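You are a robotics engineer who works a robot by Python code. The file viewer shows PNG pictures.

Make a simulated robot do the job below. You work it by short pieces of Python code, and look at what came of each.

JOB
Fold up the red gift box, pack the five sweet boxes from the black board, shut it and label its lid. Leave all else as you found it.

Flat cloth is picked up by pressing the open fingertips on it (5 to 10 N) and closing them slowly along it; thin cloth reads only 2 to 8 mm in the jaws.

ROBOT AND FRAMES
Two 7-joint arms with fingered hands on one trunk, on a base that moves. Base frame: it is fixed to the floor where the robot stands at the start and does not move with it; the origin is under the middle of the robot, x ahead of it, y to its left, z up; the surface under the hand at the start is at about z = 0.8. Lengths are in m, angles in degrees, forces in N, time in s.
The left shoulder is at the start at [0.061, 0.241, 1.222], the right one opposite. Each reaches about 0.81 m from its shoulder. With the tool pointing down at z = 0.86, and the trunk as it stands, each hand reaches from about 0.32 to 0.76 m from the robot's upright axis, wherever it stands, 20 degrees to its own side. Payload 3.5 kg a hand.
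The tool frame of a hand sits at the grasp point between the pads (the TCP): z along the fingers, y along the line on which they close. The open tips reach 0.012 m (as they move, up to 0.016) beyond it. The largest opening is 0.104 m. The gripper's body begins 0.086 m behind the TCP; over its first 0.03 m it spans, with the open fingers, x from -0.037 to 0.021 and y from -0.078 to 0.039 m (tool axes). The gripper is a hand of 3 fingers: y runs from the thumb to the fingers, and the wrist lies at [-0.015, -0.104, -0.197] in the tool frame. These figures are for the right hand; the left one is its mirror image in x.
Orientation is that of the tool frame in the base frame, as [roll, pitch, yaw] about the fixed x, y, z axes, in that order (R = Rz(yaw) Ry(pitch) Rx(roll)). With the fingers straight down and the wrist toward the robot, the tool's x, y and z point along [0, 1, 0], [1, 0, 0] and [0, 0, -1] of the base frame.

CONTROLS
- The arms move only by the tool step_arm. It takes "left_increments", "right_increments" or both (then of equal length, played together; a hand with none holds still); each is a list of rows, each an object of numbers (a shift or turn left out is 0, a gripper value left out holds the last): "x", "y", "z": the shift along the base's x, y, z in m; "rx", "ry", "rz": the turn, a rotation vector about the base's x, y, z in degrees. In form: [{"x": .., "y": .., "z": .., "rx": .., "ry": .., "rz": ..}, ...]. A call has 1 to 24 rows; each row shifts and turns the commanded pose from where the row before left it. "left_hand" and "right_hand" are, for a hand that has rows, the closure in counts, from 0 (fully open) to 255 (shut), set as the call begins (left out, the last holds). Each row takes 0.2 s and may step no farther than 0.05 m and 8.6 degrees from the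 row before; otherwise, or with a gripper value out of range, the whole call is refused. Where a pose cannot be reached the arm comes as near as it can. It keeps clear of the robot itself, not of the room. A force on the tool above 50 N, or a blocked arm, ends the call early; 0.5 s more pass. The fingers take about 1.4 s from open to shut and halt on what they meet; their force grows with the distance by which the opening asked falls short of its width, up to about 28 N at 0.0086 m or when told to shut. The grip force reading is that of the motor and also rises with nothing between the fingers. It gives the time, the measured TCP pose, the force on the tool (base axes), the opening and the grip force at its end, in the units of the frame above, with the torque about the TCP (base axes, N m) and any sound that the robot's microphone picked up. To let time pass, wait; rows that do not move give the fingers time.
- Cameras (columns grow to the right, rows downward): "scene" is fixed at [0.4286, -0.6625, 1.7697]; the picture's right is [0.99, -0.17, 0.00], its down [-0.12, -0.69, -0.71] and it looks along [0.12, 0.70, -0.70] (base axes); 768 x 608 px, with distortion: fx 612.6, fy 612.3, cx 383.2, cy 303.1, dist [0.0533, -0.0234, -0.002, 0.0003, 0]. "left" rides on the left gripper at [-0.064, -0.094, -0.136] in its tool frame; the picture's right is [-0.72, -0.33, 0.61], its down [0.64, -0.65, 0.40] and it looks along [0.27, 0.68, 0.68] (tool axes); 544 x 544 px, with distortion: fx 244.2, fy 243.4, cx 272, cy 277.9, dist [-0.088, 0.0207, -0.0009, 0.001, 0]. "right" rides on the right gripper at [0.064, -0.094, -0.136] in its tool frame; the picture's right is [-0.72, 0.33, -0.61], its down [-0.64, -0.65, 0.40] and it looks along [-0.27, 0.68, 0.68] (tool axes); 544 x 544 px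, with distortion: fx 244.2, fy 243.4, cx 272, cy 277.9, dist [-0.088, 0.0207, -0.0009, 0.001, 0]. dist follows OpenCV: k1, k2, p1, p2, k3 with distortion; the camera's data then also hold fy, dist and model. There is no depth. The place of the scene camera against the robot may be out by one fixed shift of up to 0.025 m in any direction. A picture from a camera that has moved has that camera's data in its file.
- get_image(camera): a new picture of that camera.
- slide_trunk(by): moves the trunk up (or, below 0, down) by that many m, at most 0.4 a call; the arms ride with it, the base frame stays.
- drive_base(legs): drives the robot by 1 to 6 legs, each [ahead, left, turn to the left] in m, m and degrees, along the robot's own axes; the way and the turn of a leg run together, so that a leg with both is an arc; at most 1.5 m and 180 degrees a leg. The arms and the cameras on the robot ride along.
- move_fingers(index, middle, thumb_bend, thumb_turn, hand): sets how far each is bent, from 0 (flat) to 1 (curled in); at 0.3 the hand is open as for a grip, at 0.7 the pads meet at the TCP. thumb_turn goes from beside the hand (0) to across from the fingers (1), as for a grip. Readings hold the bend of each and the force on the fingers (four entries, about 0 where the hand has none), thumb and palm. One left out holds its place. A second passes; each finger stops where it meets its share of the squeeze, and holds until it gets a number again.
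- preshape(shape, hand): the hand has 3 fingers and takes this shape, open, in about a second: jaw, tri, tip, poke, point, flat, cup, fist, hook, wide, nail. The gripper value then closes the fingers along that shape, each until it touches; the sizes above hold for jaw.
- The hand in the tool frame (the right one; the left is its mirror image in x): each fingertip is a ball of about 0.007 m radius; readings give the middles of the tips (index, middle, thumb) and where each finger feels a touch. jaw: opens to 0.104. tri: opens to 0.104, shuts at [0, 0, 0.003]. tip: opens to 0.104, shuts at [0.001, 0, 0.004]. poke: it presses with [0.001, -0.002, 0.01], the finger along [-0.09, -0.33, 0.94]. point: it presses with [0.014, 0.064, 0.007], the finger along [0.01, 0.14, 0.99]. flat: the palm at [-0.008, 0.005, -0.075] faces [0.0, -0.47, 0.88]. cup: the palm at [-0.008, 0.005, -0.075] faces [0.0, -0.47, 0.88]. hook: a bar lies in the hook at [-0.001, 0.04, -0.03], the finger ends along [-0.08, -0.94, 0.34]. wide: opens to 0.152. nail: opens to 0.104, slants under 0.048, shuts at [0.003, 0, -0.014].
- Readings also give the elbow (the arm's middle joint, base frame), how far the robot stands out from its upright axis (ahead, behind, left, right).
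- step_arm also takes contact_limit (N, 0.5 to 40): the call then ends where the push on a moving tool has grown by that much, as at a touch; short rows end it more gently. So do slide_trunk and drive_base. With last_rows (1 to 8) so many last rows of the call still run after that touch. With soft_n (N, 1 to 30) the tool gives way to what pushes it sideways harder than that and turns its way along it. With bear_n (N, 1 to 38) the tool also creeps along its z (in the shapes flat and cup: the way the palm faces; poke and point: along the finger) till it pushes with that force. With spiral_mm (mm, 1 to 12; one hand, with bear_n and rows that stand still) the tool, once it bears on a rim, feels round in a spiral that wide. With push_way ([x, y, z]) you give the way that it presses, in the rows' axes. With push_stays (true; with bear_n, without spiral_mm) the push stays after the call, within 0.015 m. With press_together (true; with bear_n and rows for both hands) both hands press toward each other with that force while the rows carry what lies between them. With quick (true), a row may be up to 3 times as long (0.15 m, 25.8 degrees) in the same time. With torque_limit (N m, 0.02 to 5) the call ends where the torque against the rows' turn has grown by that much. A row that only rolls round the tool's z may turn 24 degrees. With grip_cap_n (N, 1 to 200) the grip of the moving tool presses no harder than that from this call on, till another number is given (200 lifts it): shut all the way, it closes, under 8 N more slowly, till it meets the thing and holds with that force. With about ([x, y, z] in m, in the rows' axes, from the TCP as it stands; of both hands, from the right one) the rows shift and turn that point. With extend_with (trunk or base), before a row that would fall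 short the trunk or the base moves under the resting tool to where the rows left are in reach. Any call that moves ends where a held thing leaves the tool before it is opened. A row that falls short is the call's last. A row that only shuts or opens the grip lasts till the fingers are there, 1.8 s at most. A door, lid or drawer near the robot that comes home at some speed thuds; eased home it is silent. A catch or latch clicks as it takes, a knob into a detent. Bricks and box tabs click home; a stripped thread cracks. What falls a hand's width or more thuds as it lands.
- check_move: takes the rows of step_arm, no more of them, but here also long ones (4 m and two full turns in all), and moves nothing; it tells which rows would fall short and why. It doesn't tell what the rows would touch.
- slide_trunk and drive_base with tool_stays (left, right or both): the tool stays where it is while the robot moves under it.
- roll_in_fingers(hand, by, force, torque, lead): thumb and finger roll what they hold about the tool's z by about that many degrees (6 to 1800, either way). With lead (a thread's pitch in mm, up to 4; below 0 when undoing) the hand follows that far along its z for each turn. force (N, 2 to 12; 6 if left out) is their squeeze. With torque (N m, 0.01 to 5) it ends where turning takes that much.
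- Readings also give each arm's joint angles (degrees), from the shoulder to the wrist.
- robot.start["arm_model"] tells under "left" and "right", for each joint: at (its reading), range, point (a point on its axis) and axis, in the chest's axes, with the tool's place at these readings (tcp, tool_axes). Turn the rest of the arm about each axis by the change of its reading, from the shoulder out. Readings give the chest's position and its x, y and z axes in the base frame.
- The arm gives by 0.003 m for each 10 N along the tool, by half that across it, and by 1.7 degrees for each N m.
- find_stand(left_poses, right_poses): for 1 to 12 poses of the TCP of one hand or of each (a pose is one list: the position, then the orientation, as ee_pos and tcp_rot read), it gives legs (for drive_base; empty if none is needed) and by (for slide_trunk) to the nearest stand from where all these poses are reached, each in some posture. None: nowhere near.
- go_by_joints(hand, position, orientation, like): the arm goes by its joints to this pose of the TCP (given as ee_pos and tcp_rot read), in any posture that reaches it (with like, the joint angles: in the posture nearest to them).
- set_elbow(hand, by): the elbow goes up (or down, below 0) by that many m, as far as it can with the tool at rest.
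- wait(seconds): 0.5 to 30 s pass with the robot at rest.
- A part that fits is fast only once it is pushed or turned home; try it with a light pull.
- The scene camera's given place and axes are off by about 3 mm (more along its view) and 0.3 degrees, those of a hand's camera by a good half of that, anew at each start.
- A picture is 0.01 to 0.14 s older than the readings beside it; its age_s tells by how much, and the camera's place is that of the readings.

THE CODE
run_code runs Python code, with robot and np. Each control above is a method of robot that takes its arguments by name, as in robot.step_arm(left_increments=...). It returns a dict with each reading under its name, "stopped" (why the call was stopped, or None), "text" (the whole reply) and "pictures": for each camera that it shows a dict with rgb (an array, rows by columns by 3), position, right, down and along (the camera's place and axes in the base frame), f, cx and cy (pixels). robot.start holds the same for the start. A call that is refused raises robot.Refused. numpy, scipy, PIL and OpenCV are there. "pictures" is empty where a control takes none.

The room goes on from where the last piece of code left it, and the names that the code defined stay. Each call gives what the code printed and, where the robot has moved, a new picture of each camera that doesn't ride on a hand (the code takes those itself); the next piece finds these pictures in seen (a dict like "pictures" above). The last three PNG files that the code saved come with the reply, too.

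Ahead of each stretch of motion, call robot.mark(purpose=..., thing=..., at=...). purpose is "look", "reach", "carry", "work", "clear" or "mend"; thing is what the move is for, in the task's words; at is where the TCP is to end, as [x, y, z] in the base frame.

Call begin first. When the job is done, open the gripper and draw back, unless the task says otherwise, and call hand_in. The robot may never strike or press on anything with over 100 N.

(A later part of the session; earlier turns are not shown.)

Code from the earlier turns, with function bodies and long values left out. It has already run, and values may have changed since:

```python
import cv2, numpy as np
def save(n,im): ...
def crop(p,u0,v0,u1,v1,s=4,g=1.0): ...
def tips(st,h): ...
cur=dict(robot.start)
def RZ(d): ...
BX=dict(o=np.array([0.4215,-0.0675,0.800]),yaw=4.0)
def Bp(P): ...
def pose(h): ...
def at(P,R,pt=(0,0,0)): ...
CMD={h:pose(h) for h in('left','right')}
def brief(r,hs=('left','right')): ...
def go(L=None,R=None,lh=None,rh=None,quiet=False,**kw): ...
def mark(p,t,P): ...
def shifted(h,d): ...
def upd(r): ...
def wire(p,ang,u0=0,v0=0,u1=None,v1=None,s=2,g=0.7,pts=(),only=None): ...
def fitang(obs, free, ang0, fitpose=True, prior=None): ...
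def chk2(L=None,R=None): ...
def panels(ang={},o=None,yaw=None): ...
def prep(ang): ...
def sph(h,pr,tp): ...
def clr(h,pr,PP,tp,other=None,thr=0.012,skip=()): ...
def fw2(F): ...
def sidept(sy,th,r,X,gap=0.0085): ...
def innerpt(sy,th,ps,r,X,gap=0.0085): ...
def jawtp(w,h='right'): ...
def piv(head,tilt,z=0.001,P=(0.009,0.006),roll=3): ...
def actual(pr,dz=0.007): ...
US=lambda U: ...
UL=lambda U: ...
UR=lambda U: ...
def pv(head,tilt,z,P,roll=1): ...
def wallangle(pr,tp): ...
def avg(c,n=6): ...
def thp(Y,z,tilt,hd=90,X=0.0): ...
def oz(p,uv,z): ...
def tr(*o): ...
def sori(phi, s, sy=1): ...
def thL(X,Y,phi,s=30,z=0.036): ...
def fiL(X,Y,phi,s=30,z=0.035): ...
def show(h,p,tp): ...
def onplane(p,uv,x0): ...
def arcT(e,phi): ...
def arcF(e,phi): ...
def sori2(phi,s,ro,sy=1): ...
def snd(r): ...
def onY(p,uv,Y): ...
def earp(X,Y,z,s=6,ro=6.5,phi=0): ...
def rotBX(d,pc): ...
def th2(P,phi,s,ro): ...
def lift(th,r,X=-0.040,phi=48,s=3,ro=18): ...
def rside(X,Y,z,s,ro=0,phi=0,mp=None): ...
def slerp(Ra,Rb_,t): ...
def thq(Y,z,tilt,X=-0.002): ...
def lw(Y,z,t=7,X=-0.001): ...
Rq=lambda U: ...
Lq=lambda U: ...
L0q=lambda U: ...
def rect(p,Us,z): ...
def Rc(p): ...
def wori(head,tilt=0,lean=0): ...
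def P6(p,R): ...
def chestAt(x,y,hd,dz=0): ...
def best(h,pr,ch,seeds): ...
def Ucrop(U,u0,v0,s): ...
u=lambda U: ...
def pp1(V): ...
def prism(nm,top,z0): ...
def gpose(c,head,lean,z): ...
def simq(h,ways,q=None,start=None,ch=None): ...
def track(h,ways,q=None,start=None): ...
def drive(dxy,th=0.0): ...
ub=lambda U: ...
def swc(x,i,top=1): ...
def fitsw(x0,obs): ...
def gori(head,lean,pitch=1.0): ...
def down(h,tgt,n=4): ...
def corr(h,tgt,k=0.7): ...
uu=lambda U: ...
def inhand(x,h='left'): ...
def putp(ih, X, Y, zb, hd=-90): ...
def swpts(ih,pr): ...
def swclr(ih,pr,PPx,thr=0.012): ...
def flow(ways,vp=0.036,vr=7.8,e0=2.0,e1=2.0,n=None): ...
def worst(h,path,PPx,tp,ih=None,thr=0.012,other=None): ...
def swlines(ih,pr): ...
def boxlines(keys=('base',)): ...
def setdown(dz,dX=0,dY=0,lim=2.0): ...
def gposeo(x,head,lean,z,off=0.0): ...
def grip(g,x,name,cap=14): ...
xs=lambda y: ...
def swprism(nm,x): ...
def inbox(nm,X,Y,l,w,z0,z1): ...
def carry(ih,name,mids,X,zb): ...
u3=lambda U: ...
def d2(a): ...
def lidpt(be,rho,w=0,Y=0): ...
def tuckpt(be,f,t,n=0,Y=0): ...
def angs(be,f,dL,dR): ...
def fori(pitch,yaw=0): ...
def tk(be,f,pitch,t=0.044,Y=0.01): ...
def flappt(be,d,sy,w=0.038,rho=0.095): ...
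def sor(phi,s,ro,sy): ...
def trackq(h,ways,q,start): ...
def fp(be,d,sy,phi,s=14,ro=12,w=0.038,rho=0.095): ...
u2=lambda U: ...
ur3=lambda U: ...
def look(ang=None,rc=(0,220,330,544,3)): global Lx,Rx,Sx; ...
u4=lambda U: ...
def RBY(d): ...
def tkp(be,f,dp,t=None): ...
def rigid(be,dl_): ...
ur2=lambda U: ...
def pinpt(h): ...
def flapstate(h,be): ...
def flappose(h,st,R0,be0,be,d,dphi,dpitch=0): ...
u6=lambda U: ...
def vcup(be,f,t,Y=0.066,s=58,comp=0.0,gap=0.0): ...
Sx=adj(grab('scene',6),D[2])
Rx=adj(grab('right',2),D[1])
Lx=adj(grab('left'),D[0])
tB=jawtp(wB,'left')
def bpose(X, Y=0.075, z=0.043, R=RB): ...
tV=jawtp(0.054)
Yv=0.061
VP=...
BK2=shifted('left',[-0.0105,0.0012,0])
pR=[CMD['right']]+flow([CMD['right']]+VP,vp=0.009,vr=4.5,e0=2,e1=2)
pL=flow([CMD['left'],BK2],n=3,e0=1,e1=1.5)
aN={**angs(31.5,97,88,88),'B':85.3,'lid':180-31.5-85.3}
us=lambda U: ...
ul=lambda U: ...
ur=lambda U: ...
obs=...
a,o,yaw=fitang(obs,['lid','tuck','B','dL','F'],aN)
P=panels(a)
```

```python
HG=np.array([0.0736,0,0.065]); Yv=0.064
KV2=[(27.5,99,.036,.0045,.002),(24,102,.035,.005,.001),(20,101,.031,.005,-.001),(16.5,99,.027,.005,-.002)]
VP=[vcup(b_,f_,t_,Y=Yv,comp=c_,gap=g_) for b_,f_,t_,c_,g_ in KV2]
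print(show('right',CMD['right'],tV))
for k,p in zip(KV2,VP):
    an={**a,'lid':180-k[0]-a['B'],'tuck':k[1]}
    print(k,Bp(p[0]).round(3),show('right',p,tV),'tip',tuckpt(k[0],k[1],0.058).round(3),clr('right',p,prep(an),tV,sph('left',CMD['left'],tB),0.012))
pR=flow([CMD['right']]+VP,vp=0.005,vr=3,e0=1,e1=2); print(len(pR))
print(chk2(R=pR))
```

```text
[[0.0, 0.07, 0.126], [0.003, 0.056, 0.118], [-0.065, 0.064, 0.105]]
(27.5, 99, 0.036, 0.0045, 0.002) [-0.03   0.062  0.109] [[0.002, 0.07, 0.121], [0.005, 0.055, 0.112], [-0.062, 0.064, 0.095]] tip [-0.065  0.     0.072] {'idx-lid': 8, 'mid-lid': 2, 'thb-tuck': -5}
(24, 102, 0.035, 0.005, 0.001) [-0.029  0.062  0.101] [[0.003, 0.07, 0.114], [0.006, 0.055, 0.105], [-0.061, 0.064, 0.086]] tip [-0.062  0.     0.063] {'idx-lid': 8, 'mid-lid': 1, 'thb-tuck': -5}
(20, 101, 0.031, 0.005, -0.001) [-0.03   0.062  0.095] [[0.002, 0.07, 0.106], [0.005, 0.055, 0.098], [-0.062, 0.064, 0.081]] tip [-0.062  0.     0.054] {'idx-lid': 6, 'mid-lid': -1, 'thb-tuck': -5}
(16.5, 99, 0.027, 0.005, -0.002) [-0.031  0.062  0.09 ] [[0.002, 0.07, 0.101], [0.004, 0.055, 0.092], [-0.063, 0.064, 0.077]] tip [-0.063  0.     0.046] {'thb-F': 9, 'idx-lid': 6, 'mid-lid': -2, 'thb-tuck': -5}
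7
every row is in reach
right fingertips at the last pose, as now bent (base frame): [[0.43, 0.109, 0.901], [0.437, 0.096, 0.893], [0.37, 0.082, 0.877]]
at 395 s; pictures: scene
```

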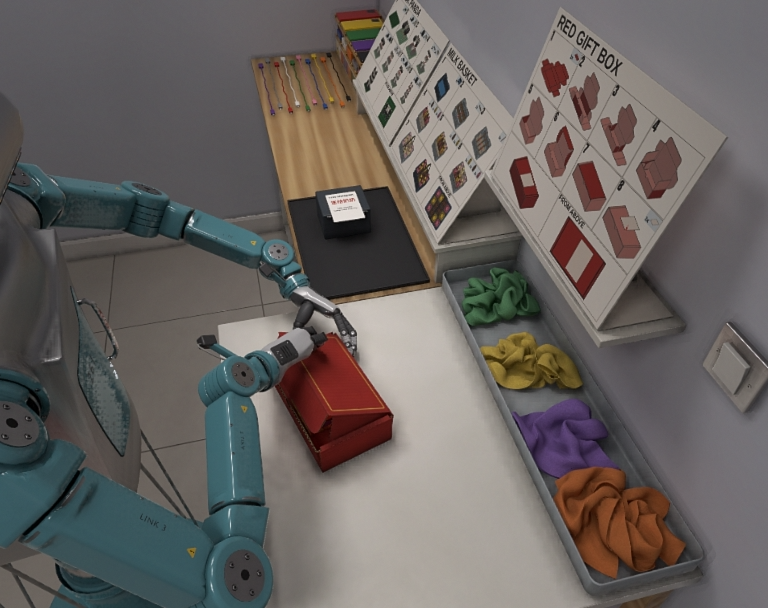

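```python
mark('work','tuck flap of the gift box, in behind the front wall',VP[-1][0])
r=go(R=pR,contact_limit=10); brief(r,['left'])
aN={**a,'lid':180-16.5-a['B'],'tuck':99}
look(aN,(150,270,330,450,5))
save('l.png',wire(Lx,aN,204,200,524,520,3))
```

```text
right joints allow a turn about the tool's z of: [90.0, -330.0]
R B [-0.032   0.0625  0.0962] rot [158.2, -30.4, 120.8] F [-5.7, -2.8, 8.1] w 0.0555 gf 4.9 ff [0.0, 9.2, 0.0, 0.0, 5.5, 0.1] q [ 39  28 -72 117  -7 -53  89]
   tipsB [[-0.0031, 0.07, 0.1056], [0.0054, 0.0555, 0.1012], [-0.067, 0.0645, 0.0813]] bend [0.52, 0.47, 0.48, 1.0] cmd-meas [ 0.0011  0.0003 -0.006 ]
right joints allow a turn about the tool's z of: [90.0, -330.0]
L B [0.0318 0.0982 0.0465] rot [-179.7, 60.2, 79.4] F [7.0, 0.2, -1.0] w 0.0945 gf 0.0 ff [7.6, 0.0, 0.0, 0.0, 0.3, 0.1] q [ 50  38 -70  71 -42  37 157]
   tipsB [[0.0756, 0.0653, 0.05], [0.0842, 0.0707, 0.0354], [-0.0196, 0.1273, 0.0463]] bend [0.34, 0.3, 0.35, 0.97] cmd-meas [-0.0035  0.0007  0.0007]
at 397 s; pictures: scene, s.png, r.png, l.png
```

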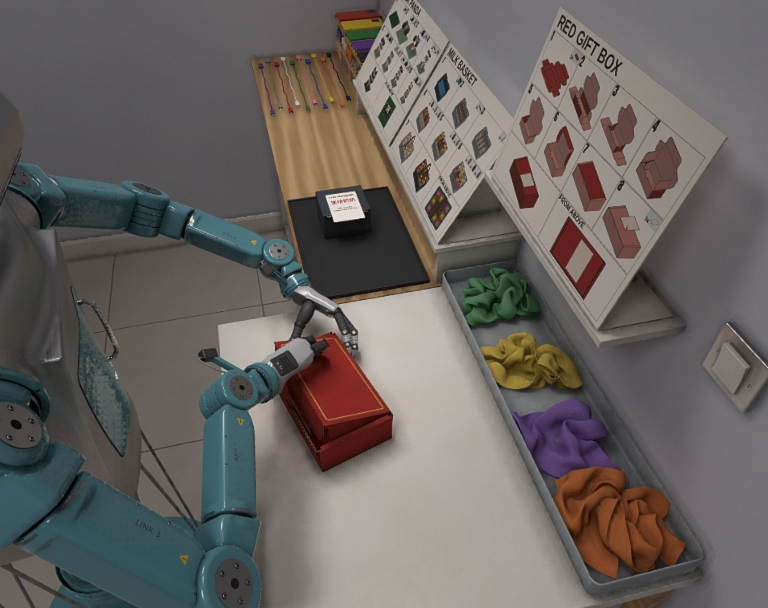

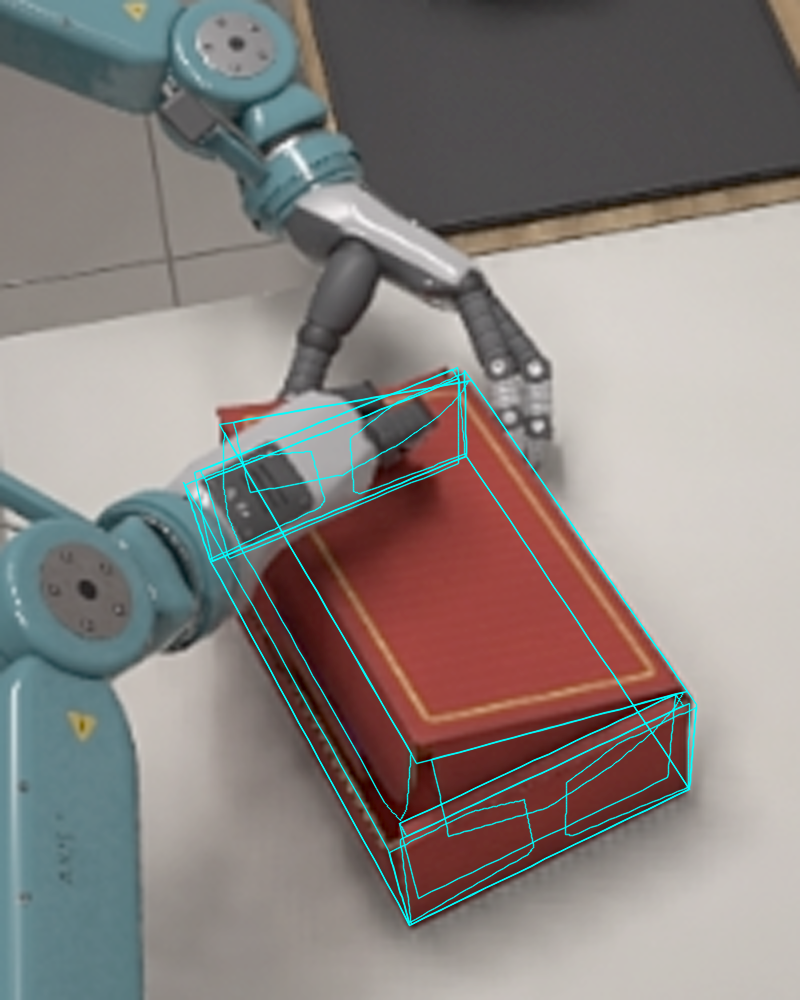

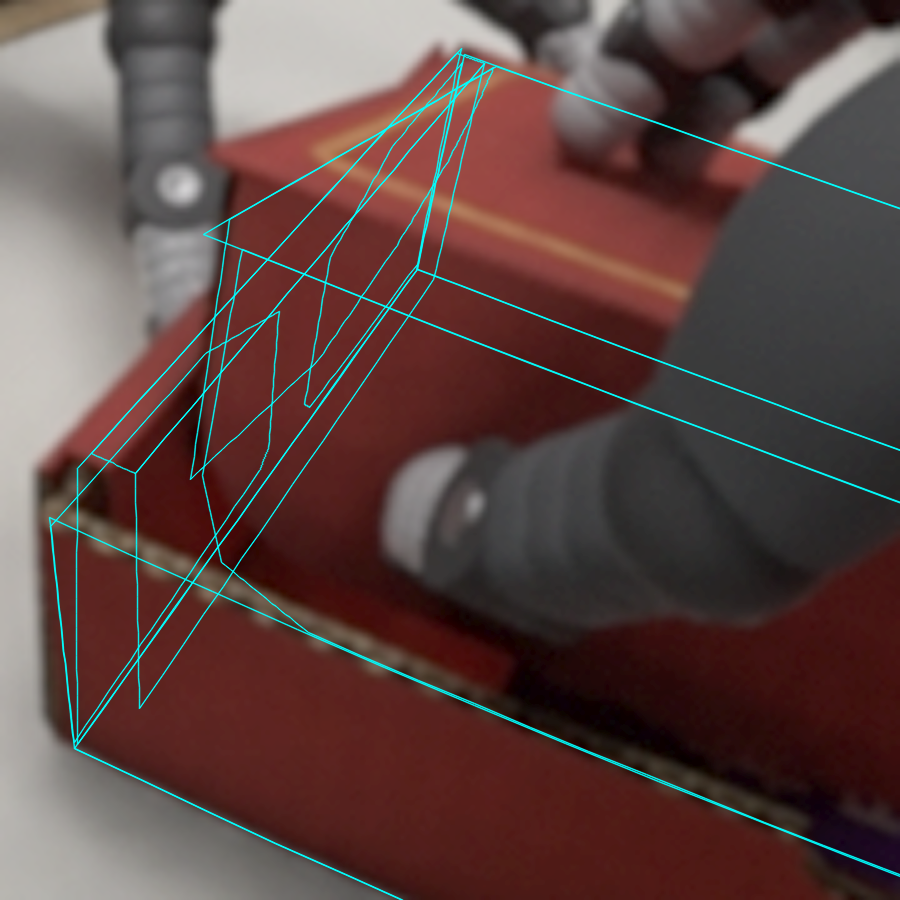

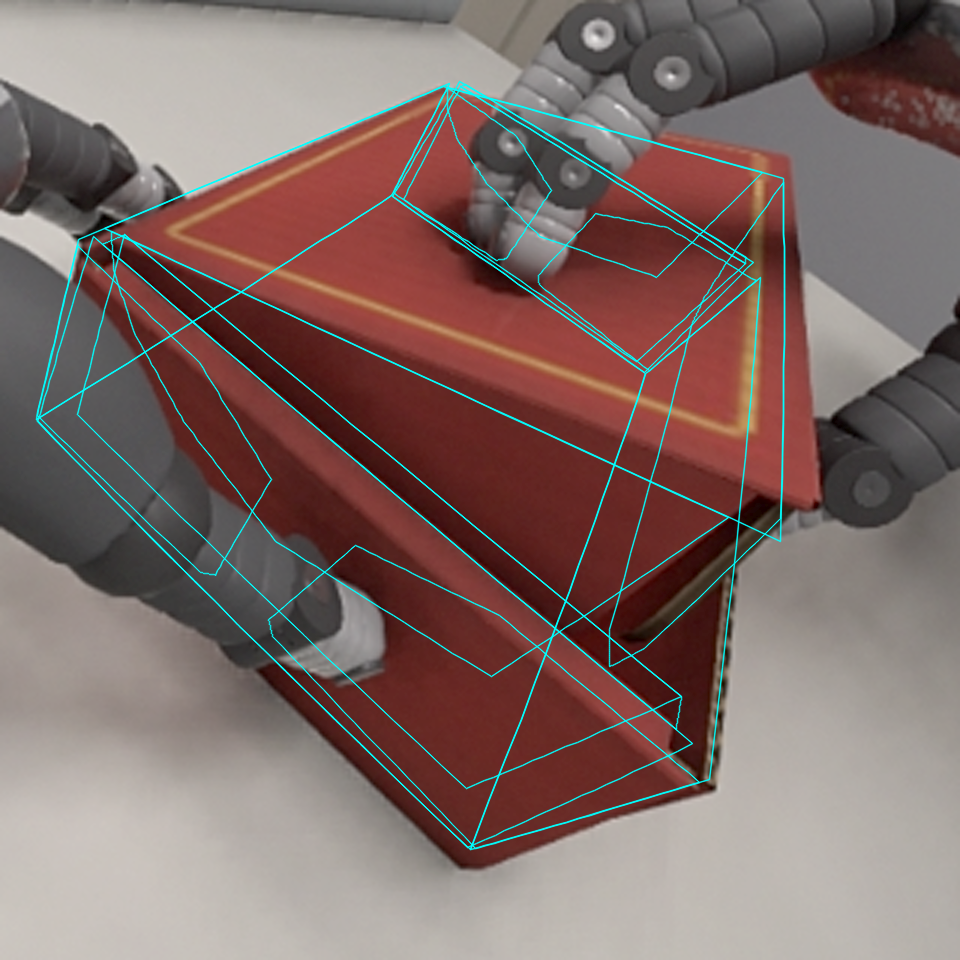

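```python
obs=[(Lx,'base',3,ul((468,866))),(Lx,'F',1,ul((712,788))),(Lx,'B',1,ul((80,250))),(Lx,'lid',1,ul((816,505))),(Lx,'lid',2,ul((790,157))),(Lx,'tuck',2,ul((632,636))),
(Rx,'lid',1,Ucrop((208,152),150,270,5)),(Rx,'F',1,Ucrop((45,515),150,270,5)),(Rx,'base',3,Ucrop((62,735),150,270,5)),(Sx,'lid',1,Ucrop((218,408),220,240,4)),(Sx,'lid',2,Ucrop((414,748),220,240,4)),(Sx,'base',2,Ucrop((408,926),220,240,4)),(Sx,'base',1,Ucrop((685,793),220,240,4))]
a2,o,yaw=fitang(obs,['lid','tuck','B','F'],aN); print(Bp(o))
BX['o']=o; BX['yaw']=yaw
P=panels(a2)
for k in ['F','lid','tuck']: print(k,[Bp(v).round(4).tolist() for v in P[k][:4]])
PP=prep(a2); pm=pose('right')
for yy in [-0.036,-0.042,-0.048,-0.054,-0.06]:
    tp=np.array(cur['right_fingertips']); tp[2]=[0,yy,0.003]
    p=(pm[0]-[0,0,0.003],pm[1]); print(yy,show('right',p,tp)[2],clr('right',p,PP,tp,None,0.012))
print(cur['right_fingertips'],cur['right_bend'])
```

```text
{'B': 87.9, 'lid': 71.4, 'BeL': 90.0, 'BeR': 92.0, 'dR': 88.0, 'dL': 85.5, 'tuck': 103.5, 'F': 85.6, 'FeR': 92.0, 'FeL': 90.0, 'oR': 90.0, 'iR': 180.0, 'oL': 90.0, 'iL': 180.0} [0.4498 0.0435 0.8005] 19.23 res [2.7 0.6 2.3 1.1 2.6 2.4 2.3 1.4 2.5 0.3 0.6 0.7 1.3]
[-0.00097916  0.00129239  0.        ]
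F [[-0.0707, 0.1158, 0.0012], [-0.0756, 0.1158, 0.065], [-0.0756, -0.1158, 0.065], [-0.0707, -0.1158, 0.0012]]
lid [[0.0731, 0.1076, 0.0652], [-0.0532, 0.1076, 0.1129], [-0.0532, -0.1076, 0.1129], [0.0731, -0.1076, 0.0652]]
tuck [[-0.0532, 0.102, 0.1129], [-0.058, 0.102, 0.0752], [-0.0598, 0.097, 0.0613], [-0.0605, 0.082, 0.0553]]
-0.036 [-0.064, 0.063, 0.079] {'thb-F': 9, 'idx-lid': 1, 'mid-lid': -1, 'thb-tuck': -2}
-0.042 [-0.07, 0.063, 0.077] {'thb-F': 5, 'idx-lid': 1, 'mid-lid': -1, 'thb-tuck': 4}
-0.048 [-0.076, 0.063, 0.075] {'thb-F': 2, 'idx-lid': 1, 'mid-lid': -1, 'thb-tuck': 9}
-0.054 [-0.082, 0.063, 0.074] {'thb-F': 2, 'idx-lid': 1, 'mid-lid': -1}
-0.06 [-0.087, 0.063, 0.072] {'thb-F': 5, 'idx-lid': 1, 'mid-lid': -1}
[[0.0061, 0.0304, 0.0043], [-0.0098, 0.037, 0.0024], [0.0001, -0.0379, 0.0035]] [0.52, 0.47, 0.48, 1.0]
at 397 s; pictures: none, as the robot has not moved
```

```python
mark('work','lid of the gift box',CMD['right'][0])
r=upd(robot.move_fingers(thumb_bend=0.28,hand='right')); brief(r)
look(a2,(150,270,330,450,5))
save('l.png',wire(Lx,a2,204,200,524,520,3))
```

```text
L B [0.0288 0.0972 0.0466] rot [-179.5, 60.2, 79.0] F [-0.9, 0.5, 0.6] w 0.0942 gf 0.1 ff [0.1, 0.0, 0.1, 0.0, 0.1, 0.1] q [ 50  38 -70  71 -43  38 157]
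   tipsB [[0.0661, 0.0661, 0.049], [0.0809, 0.0694, 0.0354], [-0.0225, 0.1267, 0.0465]] bend [0.38, 0.3, 0.35, 0.98] cmd-meas [0.0002 0.0017 0.0006]
R B [-0.0306  0.0616  0.0937] rot [159.4, -30.8, 120.3] F [-0.1, 0.4, 6.1] w 0.0794 gf 3.9 ff [0.0, 0.1, 0.0, 0.0, 7.5, 0.0] q [ 40  28 -72 116  -6 -53  89]
   tipsB [[-0.0015, 0.0691, 0.1026], [0.0072, 0.0565, 0.0974], [-0.0909, 0.0551, 0.0732]] bend [0.52, 0.47, 0.14, 1.0] cmd-meas [ 0.0007 -0.0003 -0.0035]
at 399 s; pictures: scene, s.png, r.png, l.png
```

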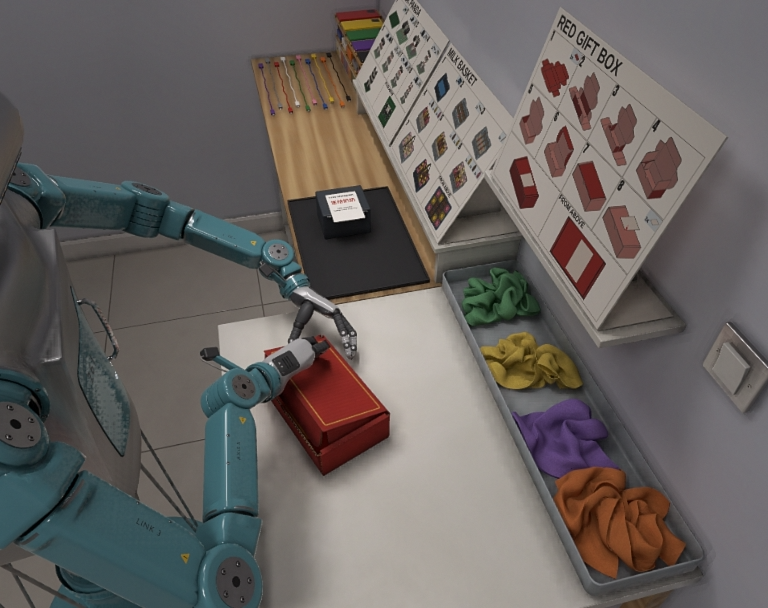

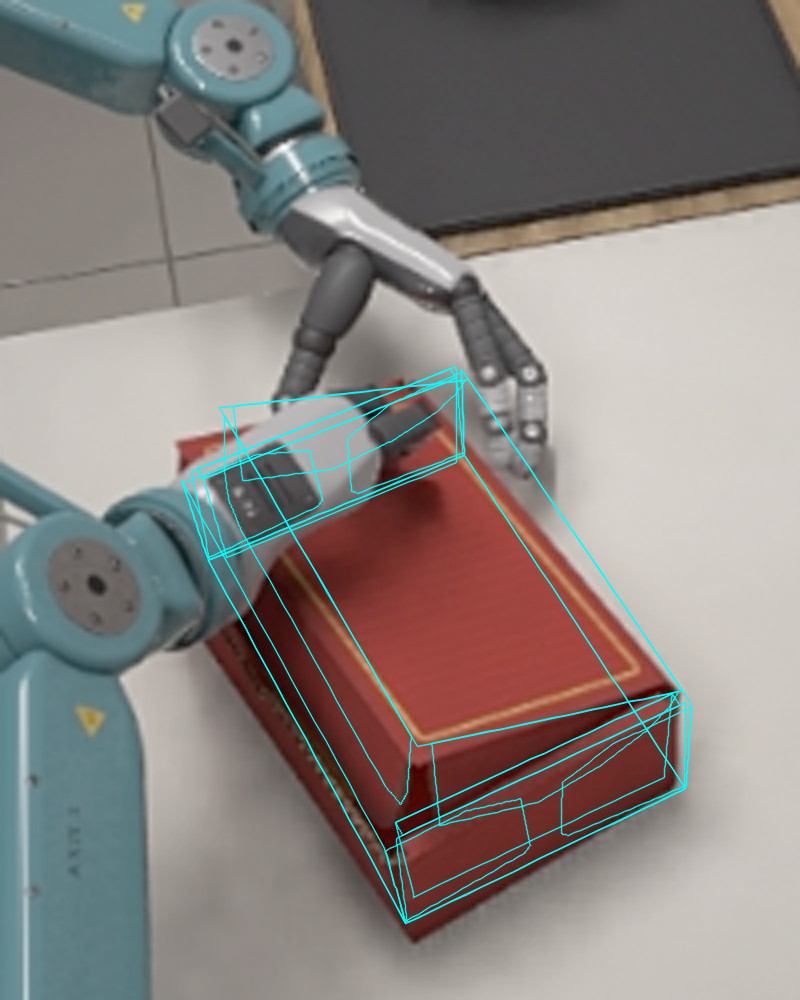

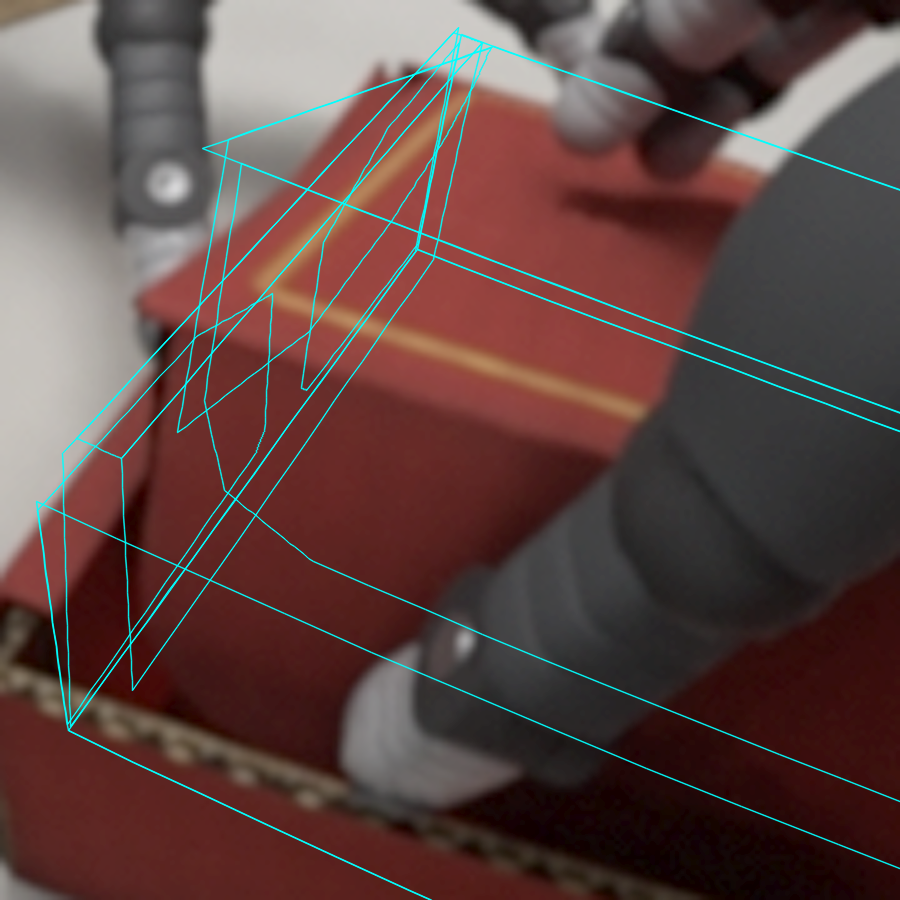

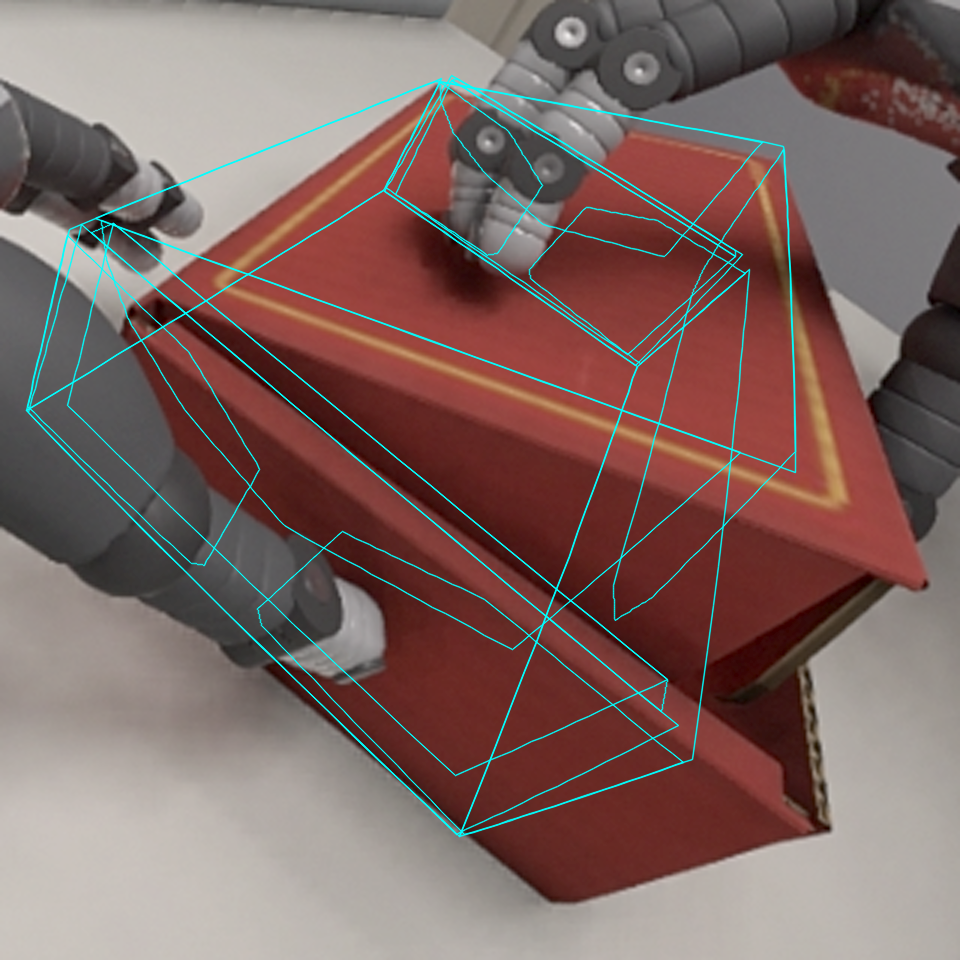

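```python
save('s.png',crop(Sx,250,300,400,490,6,0.7)); save('l.png',crop(Lx,214,200,534,520,3,0.6)); save('r.png',crop(Rx,130,270,330,480,5,0.7))
print(cur['right_fingertips'],cur['left_fingertips']); print(r['text'])
```

```text
[[0.0061, 0.0304, 0.0043], [-0.0086, 0.0371, 0.0039], [-0.006, -0.0637, -0.0023]] [[-0.0061, 0.048, 0.0054], [0.0108, 0.0591, 0.0031], [-0.0001, -0.0591, 0.0008]]
time_s: 398.6
left_ee_pos: [0.4449, 0.1448, 0.8471]
left_tcp_rot: [-179.5, 60.2, 79.0]
left_wrist_force: [-0.9, 0.5, 0.6]
left_mean force: [3.0, 0.82, 0.15]
left_wrist_torque: [0.0, 0.01, -0.04]
left_width: 0.0942
left_finger_force: 0.1
left_shape: wide
left_bend: [0.38, 0.3, 0.35, 0.98]
left_finger forces: [0.1, 0.0, 0.1, 0.0, 0.1, 0.1]
left_fingertips: [[-0.0061, 0.048, 0.0054], [0.0108, 0.0591, 0.0031], [-0.0001, -0.0591, 0.0008]]
left_joint angles: [49.8, 38.1, -70.0, 71.3, -42.6, 37.5, 156.6]
left_elbow: [0.1329, 0.4045, 1.0443]
right_ee_pos: [0.4006, 0.0916, 0.8942]
right_tcp_rot: [159.4, -30.8, 120.3]
right_wrist_force: [-0.1, 0.4, 6.1]
right_mean force: [-1.73, -0.21, 4.47]
right_wrist_torque: [-0.17, 0.33, 0.02]
right_width: 0.0794
right_finger_force: 3.9
right_shape: fingers
right_bend: [0.52, 0.47, 0.14, 1.0]
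right_finger forces: [0.0, 0.1, 0.0, 0.0, 7.5, 0.0]
right_fingertips: [[0.0061, 0.0304, 0.0043], [-0.0086, 0.0371, 0.0039], [-0.006, -0.0637, -0.0023]]
right_touch: [-, -, [-0.0056, -0.0632, 0.0037]]
right_joint angles: [39.9, 28.4, -72.3, 116.5, -5.8, -53.1, 89.2]
right_elbow: [0.2778, -0.3468, 0.9987]
trunk travel left (down, up): [-0.32, 0.434]
robot x, y, heading: [-0.0133, -0.0428, 12.8]
stands out: [0.578, 0.24, 0.478, 0.425]
chest position: [0.0237, -0.0355, 1.2258]
chest axes: [[0.9694, 0.2186, -0.1118], [-0.22, 0.9755, 0.0], [0.109, 0.0246, 0.9937]]
at 399 s; pictures: s.png, l.png, r.png
```

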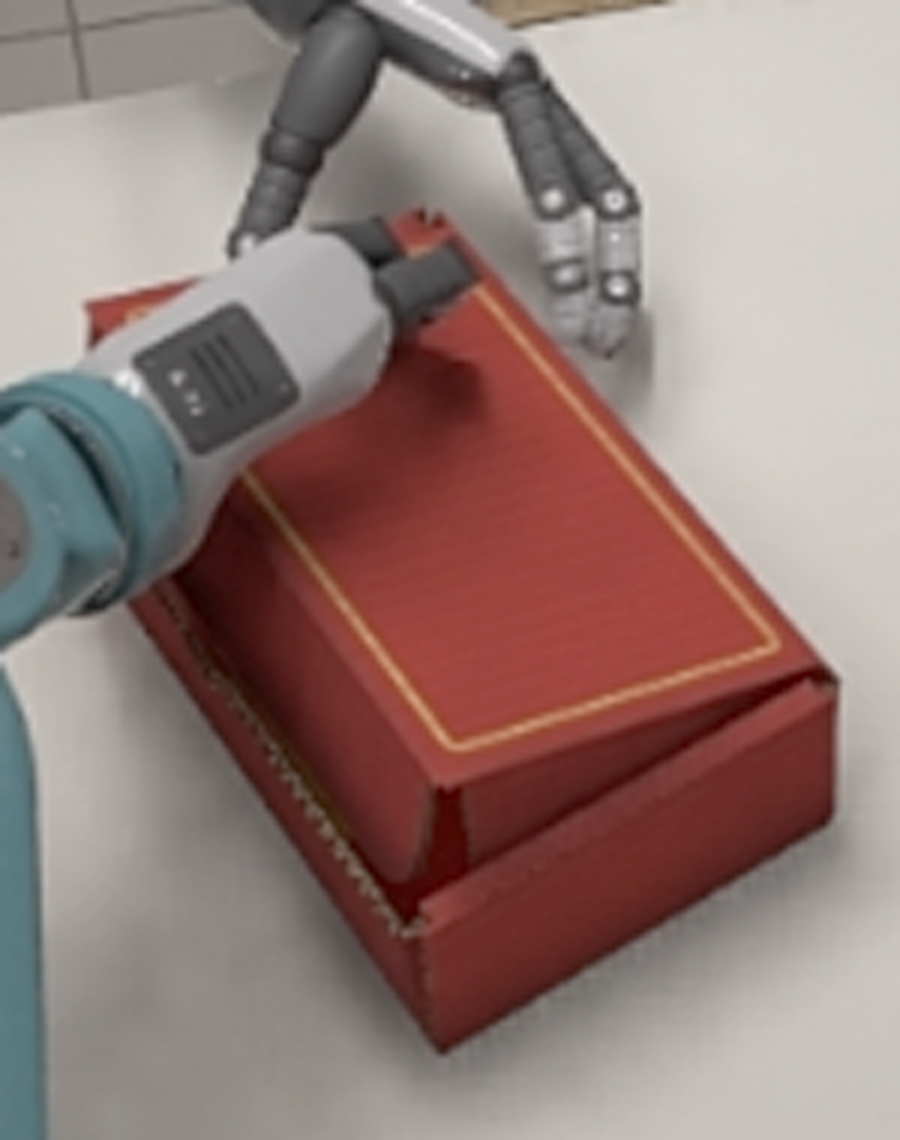

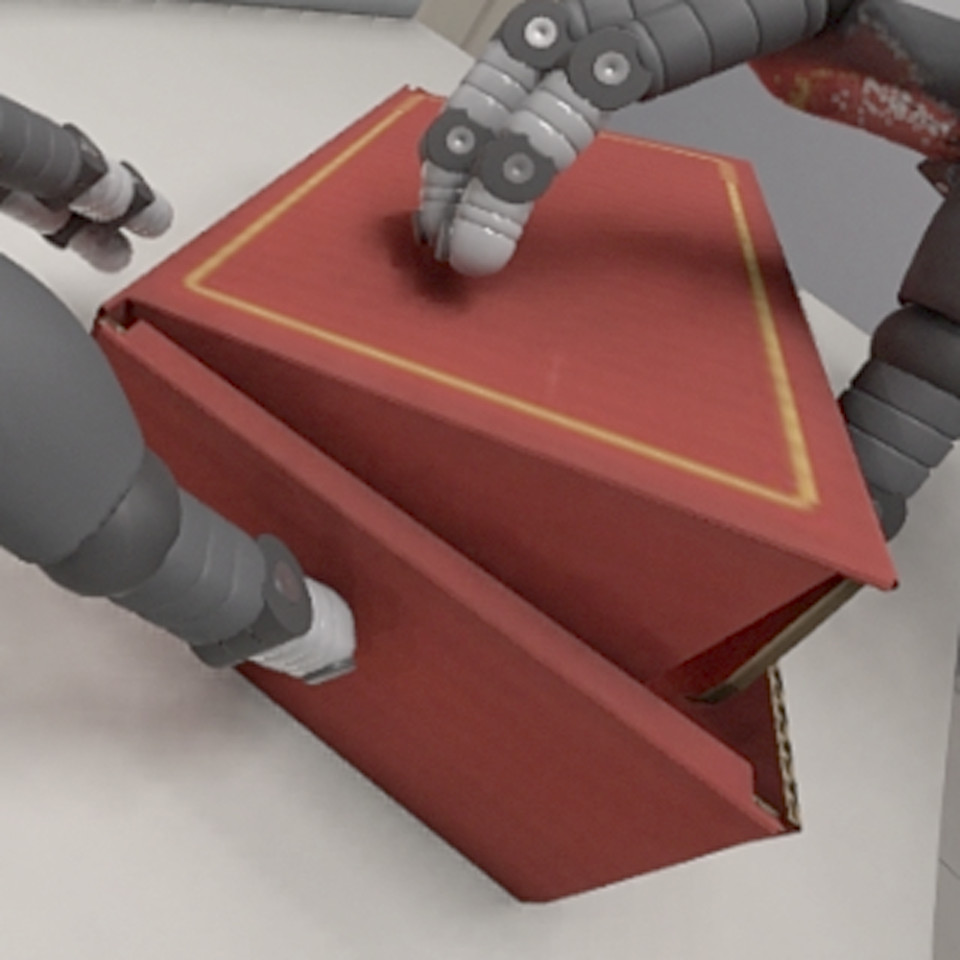

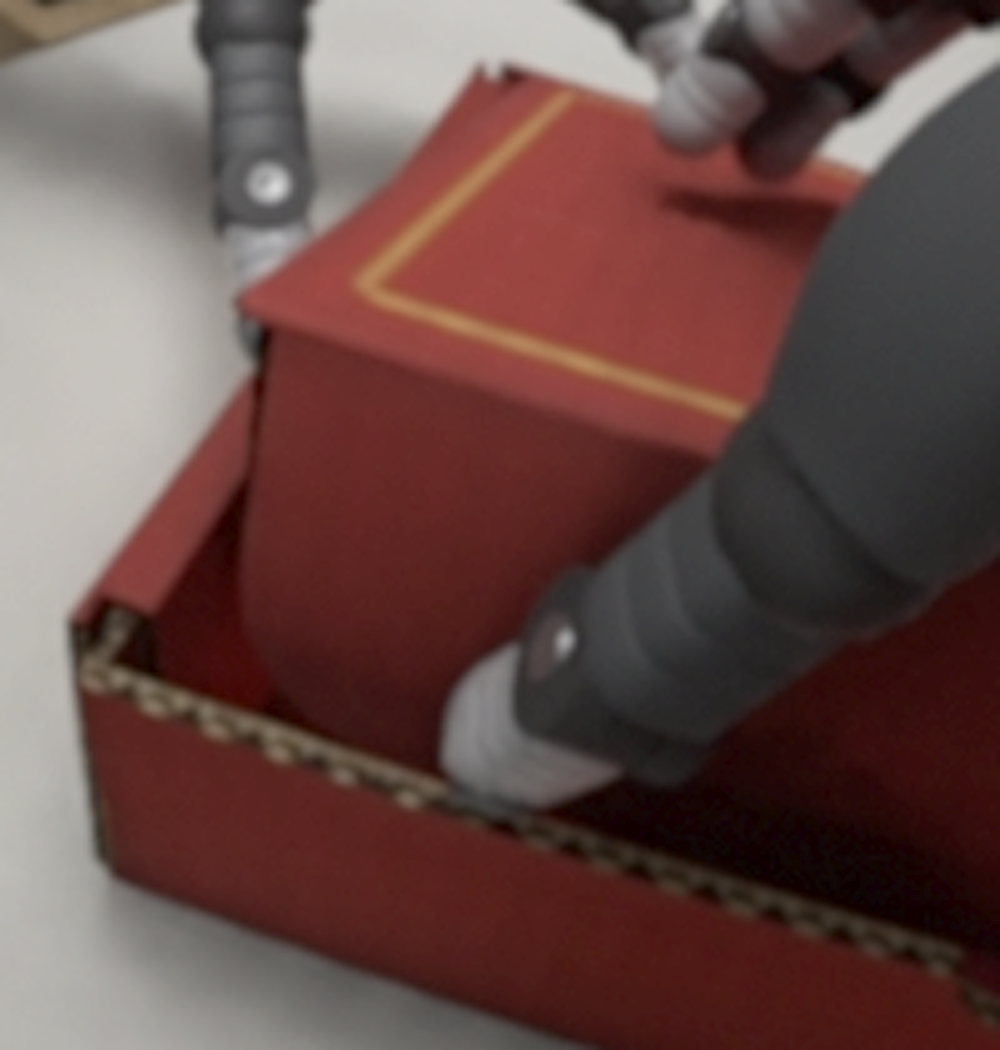

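```python
us=lambda U:Ucrop(U,250,300,6); ul=lambda U:Ucrop(U,214,200,3); ur=lambda U:Ucrop(U,130,270,5)
obs=[(Sx,'base',1,us((831,821))),(Sx,'base',2,us((441,1051))),(Sx,'lid',2,us((446,787))),(Sx,'lid',1,us((85,302))),(Sx,'B',1,us((440,213))),(Sx,'B',2,us((836,680))),(Sx,'F',2,us((408,932))),
(Lx,'base',3,ul((533,901))),(Lx,'F',1,ul((797,828))),(Lx,'B',1,ul((100,313))),(Lx,'lid',1,ul((893,584))),(Lx,'lid',2,ul((750,162))),(Lx,'tuck',2,ul((700,698))),
(Rx,'lid',1,ur((238,300))),(Rx,'B',1,ur((507,65))),(Rx,'F',1,ur((90,674))),(Rx,'base',3,ur((110,868)))]
a2,o,yaw=fitang(obs,['lid','tuck','B','F'],a2); print(Bp(o))
BX['o']=o; BX['yaw']=yaw
P=panels(a2)
for k in ['F','lid','tuck']: print(k,[Bp(v).round(4).tolist() for v in P[k][:4]])
print([Bp(t).round(4) for t in tips(cur,'left')],[Bp(t).round(4) for t in tips(cur,'right')])
pm=pose('right'); print('touch',Bp(pm[0]+pm[1]@[-0.0056,-0.0632,0.0037]).round(4)); print(RZ(-BX['yaw'])@pm[1])
save('s.png',wire(Sx,a2,250,300,400,490,6)); save('l.png',wire(Lx,a2,214,200,534,520,3,pts=tips(cur,'right'))); save('r.png',wire(Rx,a2,130,270,330,480,5,pts=tips(cur,'right')))
```

```text
{'B': 86.7, 'lid': 74.8, 'BeL': 90.0, 'BeR': 92.0, 'dR': 88.0, 'dL': 85.5, 'tuck': 96.8, 'F': 86.5, 'FeR': 92.0, 'FeL': 90.0, 'oR': 90.0, 'iR': 180.0, 'oL': 90.0, 'iL': 180.0} [0.4375 0.0385 0.8005] 24.61 res [1.8 1.5 0.4 0.4 0.9 0.9 0.7 3.3 0.9 3.7 2.3 1.3 1.2 1.5 2.1 4.1 4.6]
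[-0.01327893 -0.00071669  0.        ]
F [[-0.0707, 0.1158, 0.0012], [-0.0746, 0.1158, 0.0651], [-0.0746, -0.1158, 0.0651], [-0.0707, -0.1158, 0.0012]]
lid [[0.0744, 0.1076, 0.0651], [-0.0536, 0.1076, 0.108], [-0.0536, -0.1076, 0.108], [0.0744, -0.1076, 0.0651]]
tuck [[-0.0536, 0.102, 0.108], [-0.0613, 0.102, 0.0708], [-0.0642, 0.097, 0.0571], [-0.0654, 0.082, 0.0512]]
[array([0.0853, 0.0591, 0.049 ]), array([0.1004, 0.061 , 0.0354]), array([0.0028, 0.1277, 0.0465])] [array([0.0182, 0.0684, 0.1026]), array([0.0257, 0.0551, 0.0974]), array([-0.0721,  0.0628,  0.0732])]
touch [-0.0698  0.0662  0.0688]
[[-0.08518254  0.94931145  0.30257512]
 [ 0.85472571 -0.08644146  0.51183184]
 [ 0.51204286  0.30221787 -0.8040376 ]]
at 399 s; pictures: s.png, l.png, r.png
```

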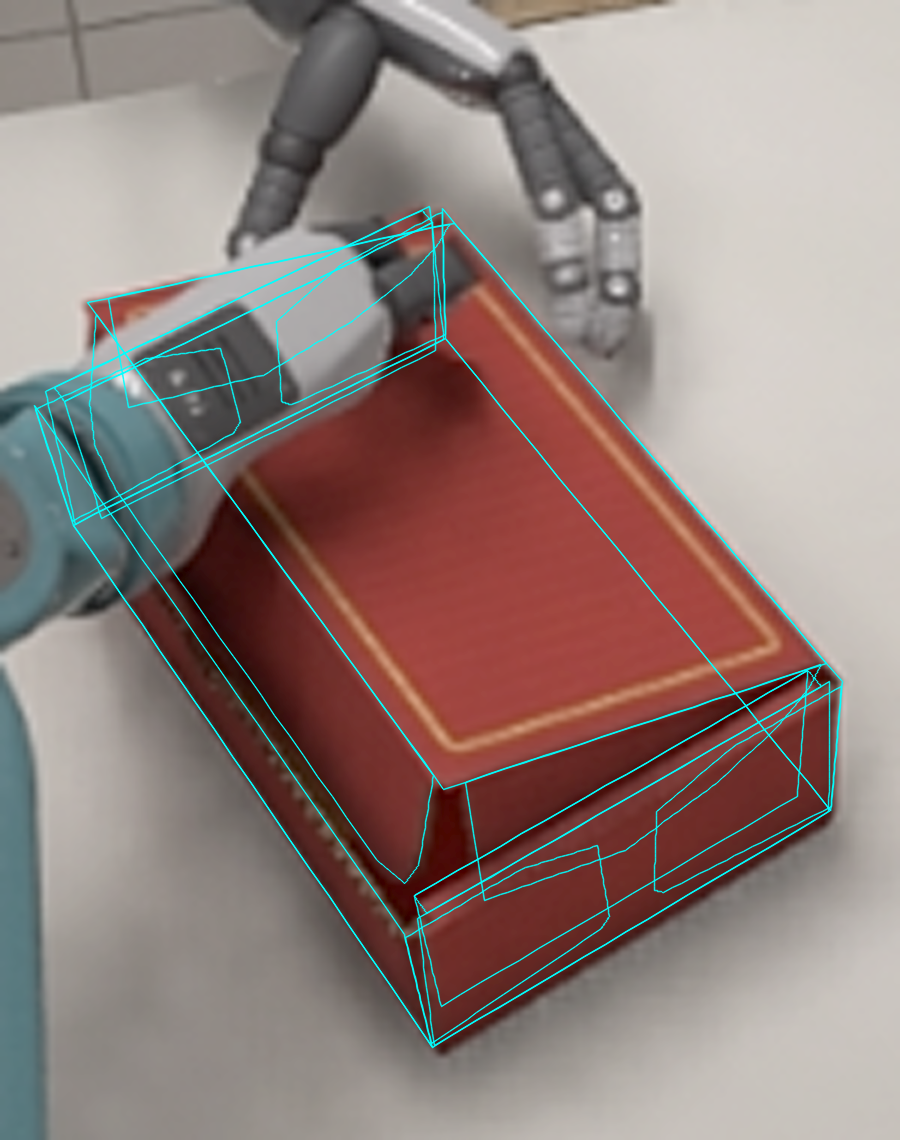

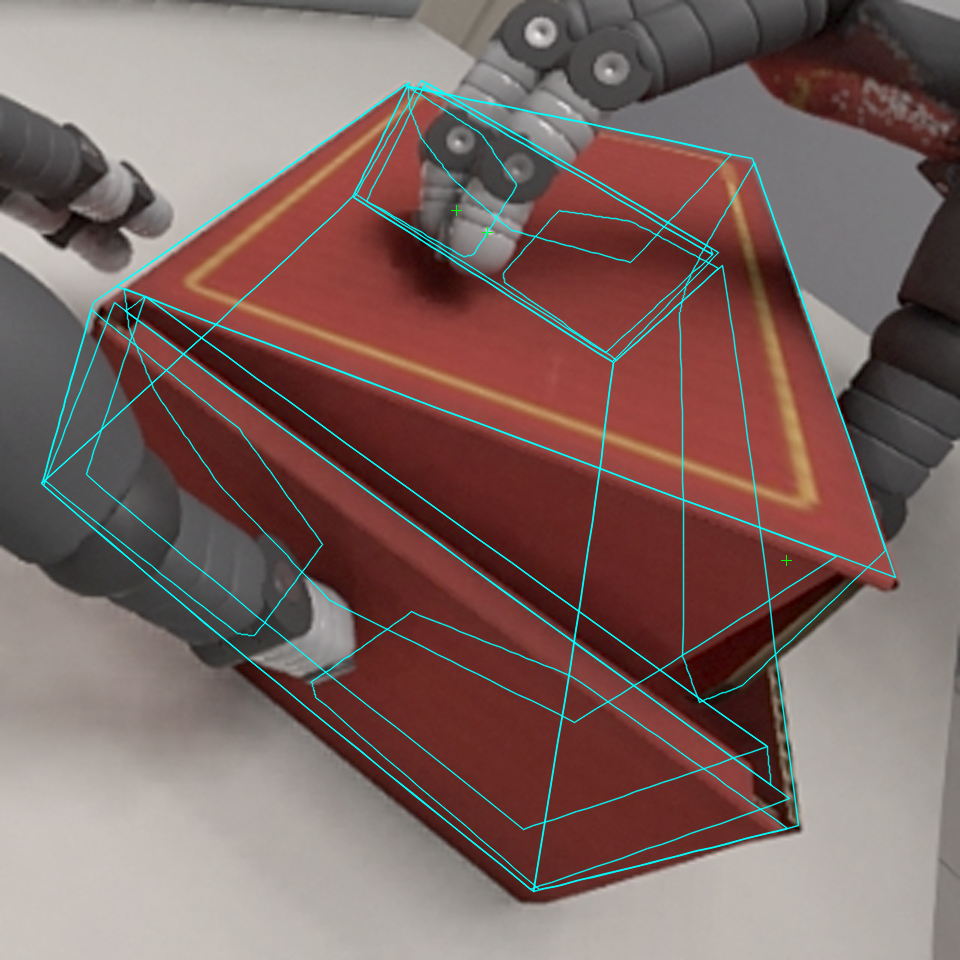

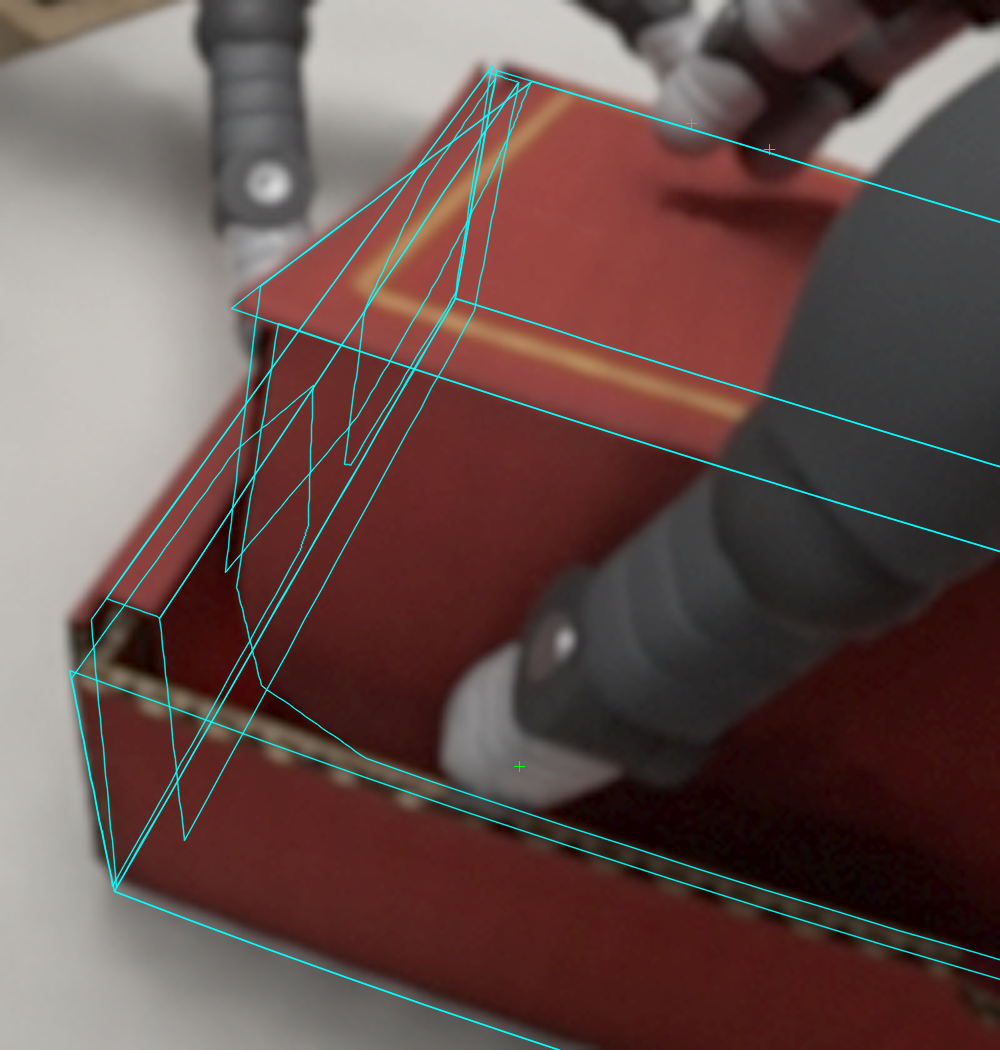

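```python
tF=np.array([[0.0061,0.0304,0.0043],[-0.0086,0.0371,0.0039],[0,-0.063,0.002]])
R0=CMD['right'][1]; print(show('right',CMD['right'],tF))
sg=1 if (RBY(5)@R0@tF[2])[2]>(R0@tF[2])[2] else -1
F1=at([0.0235,0.055,0.0938],RBY(sg*5.5)@R0,tF[1]); F2=at([0.008,0.054,0.099],RBY(sg*6.5)@R0,tF[1]); F3=at([-0.021,0.050,0.1085],RBY(sg*6.5)@R0,tF[1])
PP=prep({**a2,'tuck':90})
for p in [F1,F2,F3]: print(show('right',p,tF),clr('right',p,PP,tF,None,0.012))
pR=flow([CMD['right'],F1,F2,F3],vp=0.012,vr=2.2,e0=1,e1=2); print(len(pR))
mark('mend','lid of the gift box: thumb off the rim, fingers forward',F3[0])
r=go(R=pR); brief(r,['left'])
look(a2,(130,270,330,480,5))
save('l.png',wire(Lx,a2,214,200,534,520,3))
```

```text
[[0.019, 0.068, 0.099], [0.026, 0.054, 0.094], [-0.07, 0.07, 0.069]]
[[0.017, 0.068, 0.1], [0.024, 0.055, 0.094], [-0.075, 0.07, 0.078]] {'thb-F': 4, 'idx-lid': 6, 'mid-lid': 3, 'thbP-lid': 8, 'thb-lid': 8, 'thbP-tuck': 7, 'thb-tuck': 2}
[[0.001, 0.067, 0.105], [0.008, 0.054, 0.099], [-0.09, 0.069, 0.085]] {'idx-lid': 7, 'mid-lid': 3}
[[-0.028, 0.063, 0.114], [-0.021, 0.05, 0.109], [-0.119, 0.065, 0.094]] {'idx-lid': 6, 'mid-lid': 3}
8
right joints allow a turn about the tool's z of: [60.0, -340.0]
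R B [-0.057   0.0588  0.1088] rot [166.5, -30.9, 116.3] F [1.0, 0.9, 0.1] w 0.0761 gf 0.4 ff [0.0, 1.2, 0.1, 0.0, 0.1, 0.0] q [ 40  32 -73 127   0 -64  89]
   tipsB [[-0.0265, 0.0634, 0.1144], [-0.0193, 0.0486, 0.1094], [-0.1151, 0.0574, 0.0923]] bend [0.52, 0.46, 0.34, 1.0] cmd-meas [-0.0012 -0.0007 -0.0001]
right joints allow a turn about the tool's z of: [60.0, -340.0]
L B [0.0516 0.0935 0.0467] rot [-179.5, 60.2, 79.0] F [-0.2, 0.2, 0.0] w 0.0969 gf 0.0 ff [0.1, 0.0, 0.0, 0.0, 0.0, 0.0] q [ 50  38 -70  71 -43  38 157]
   tipsB [[0.0953, 0.0546, 0.0503], [0.1009, 0.061, 0.0355], [0.0033, 0.1277, 0.0466]] bend [0.3, 0.3, 0.35, 0.97] cmd-meas [-0.0003  0.0015  0.0005]
at 401 s; pictures: scene, s.png, r.png, l.png
```

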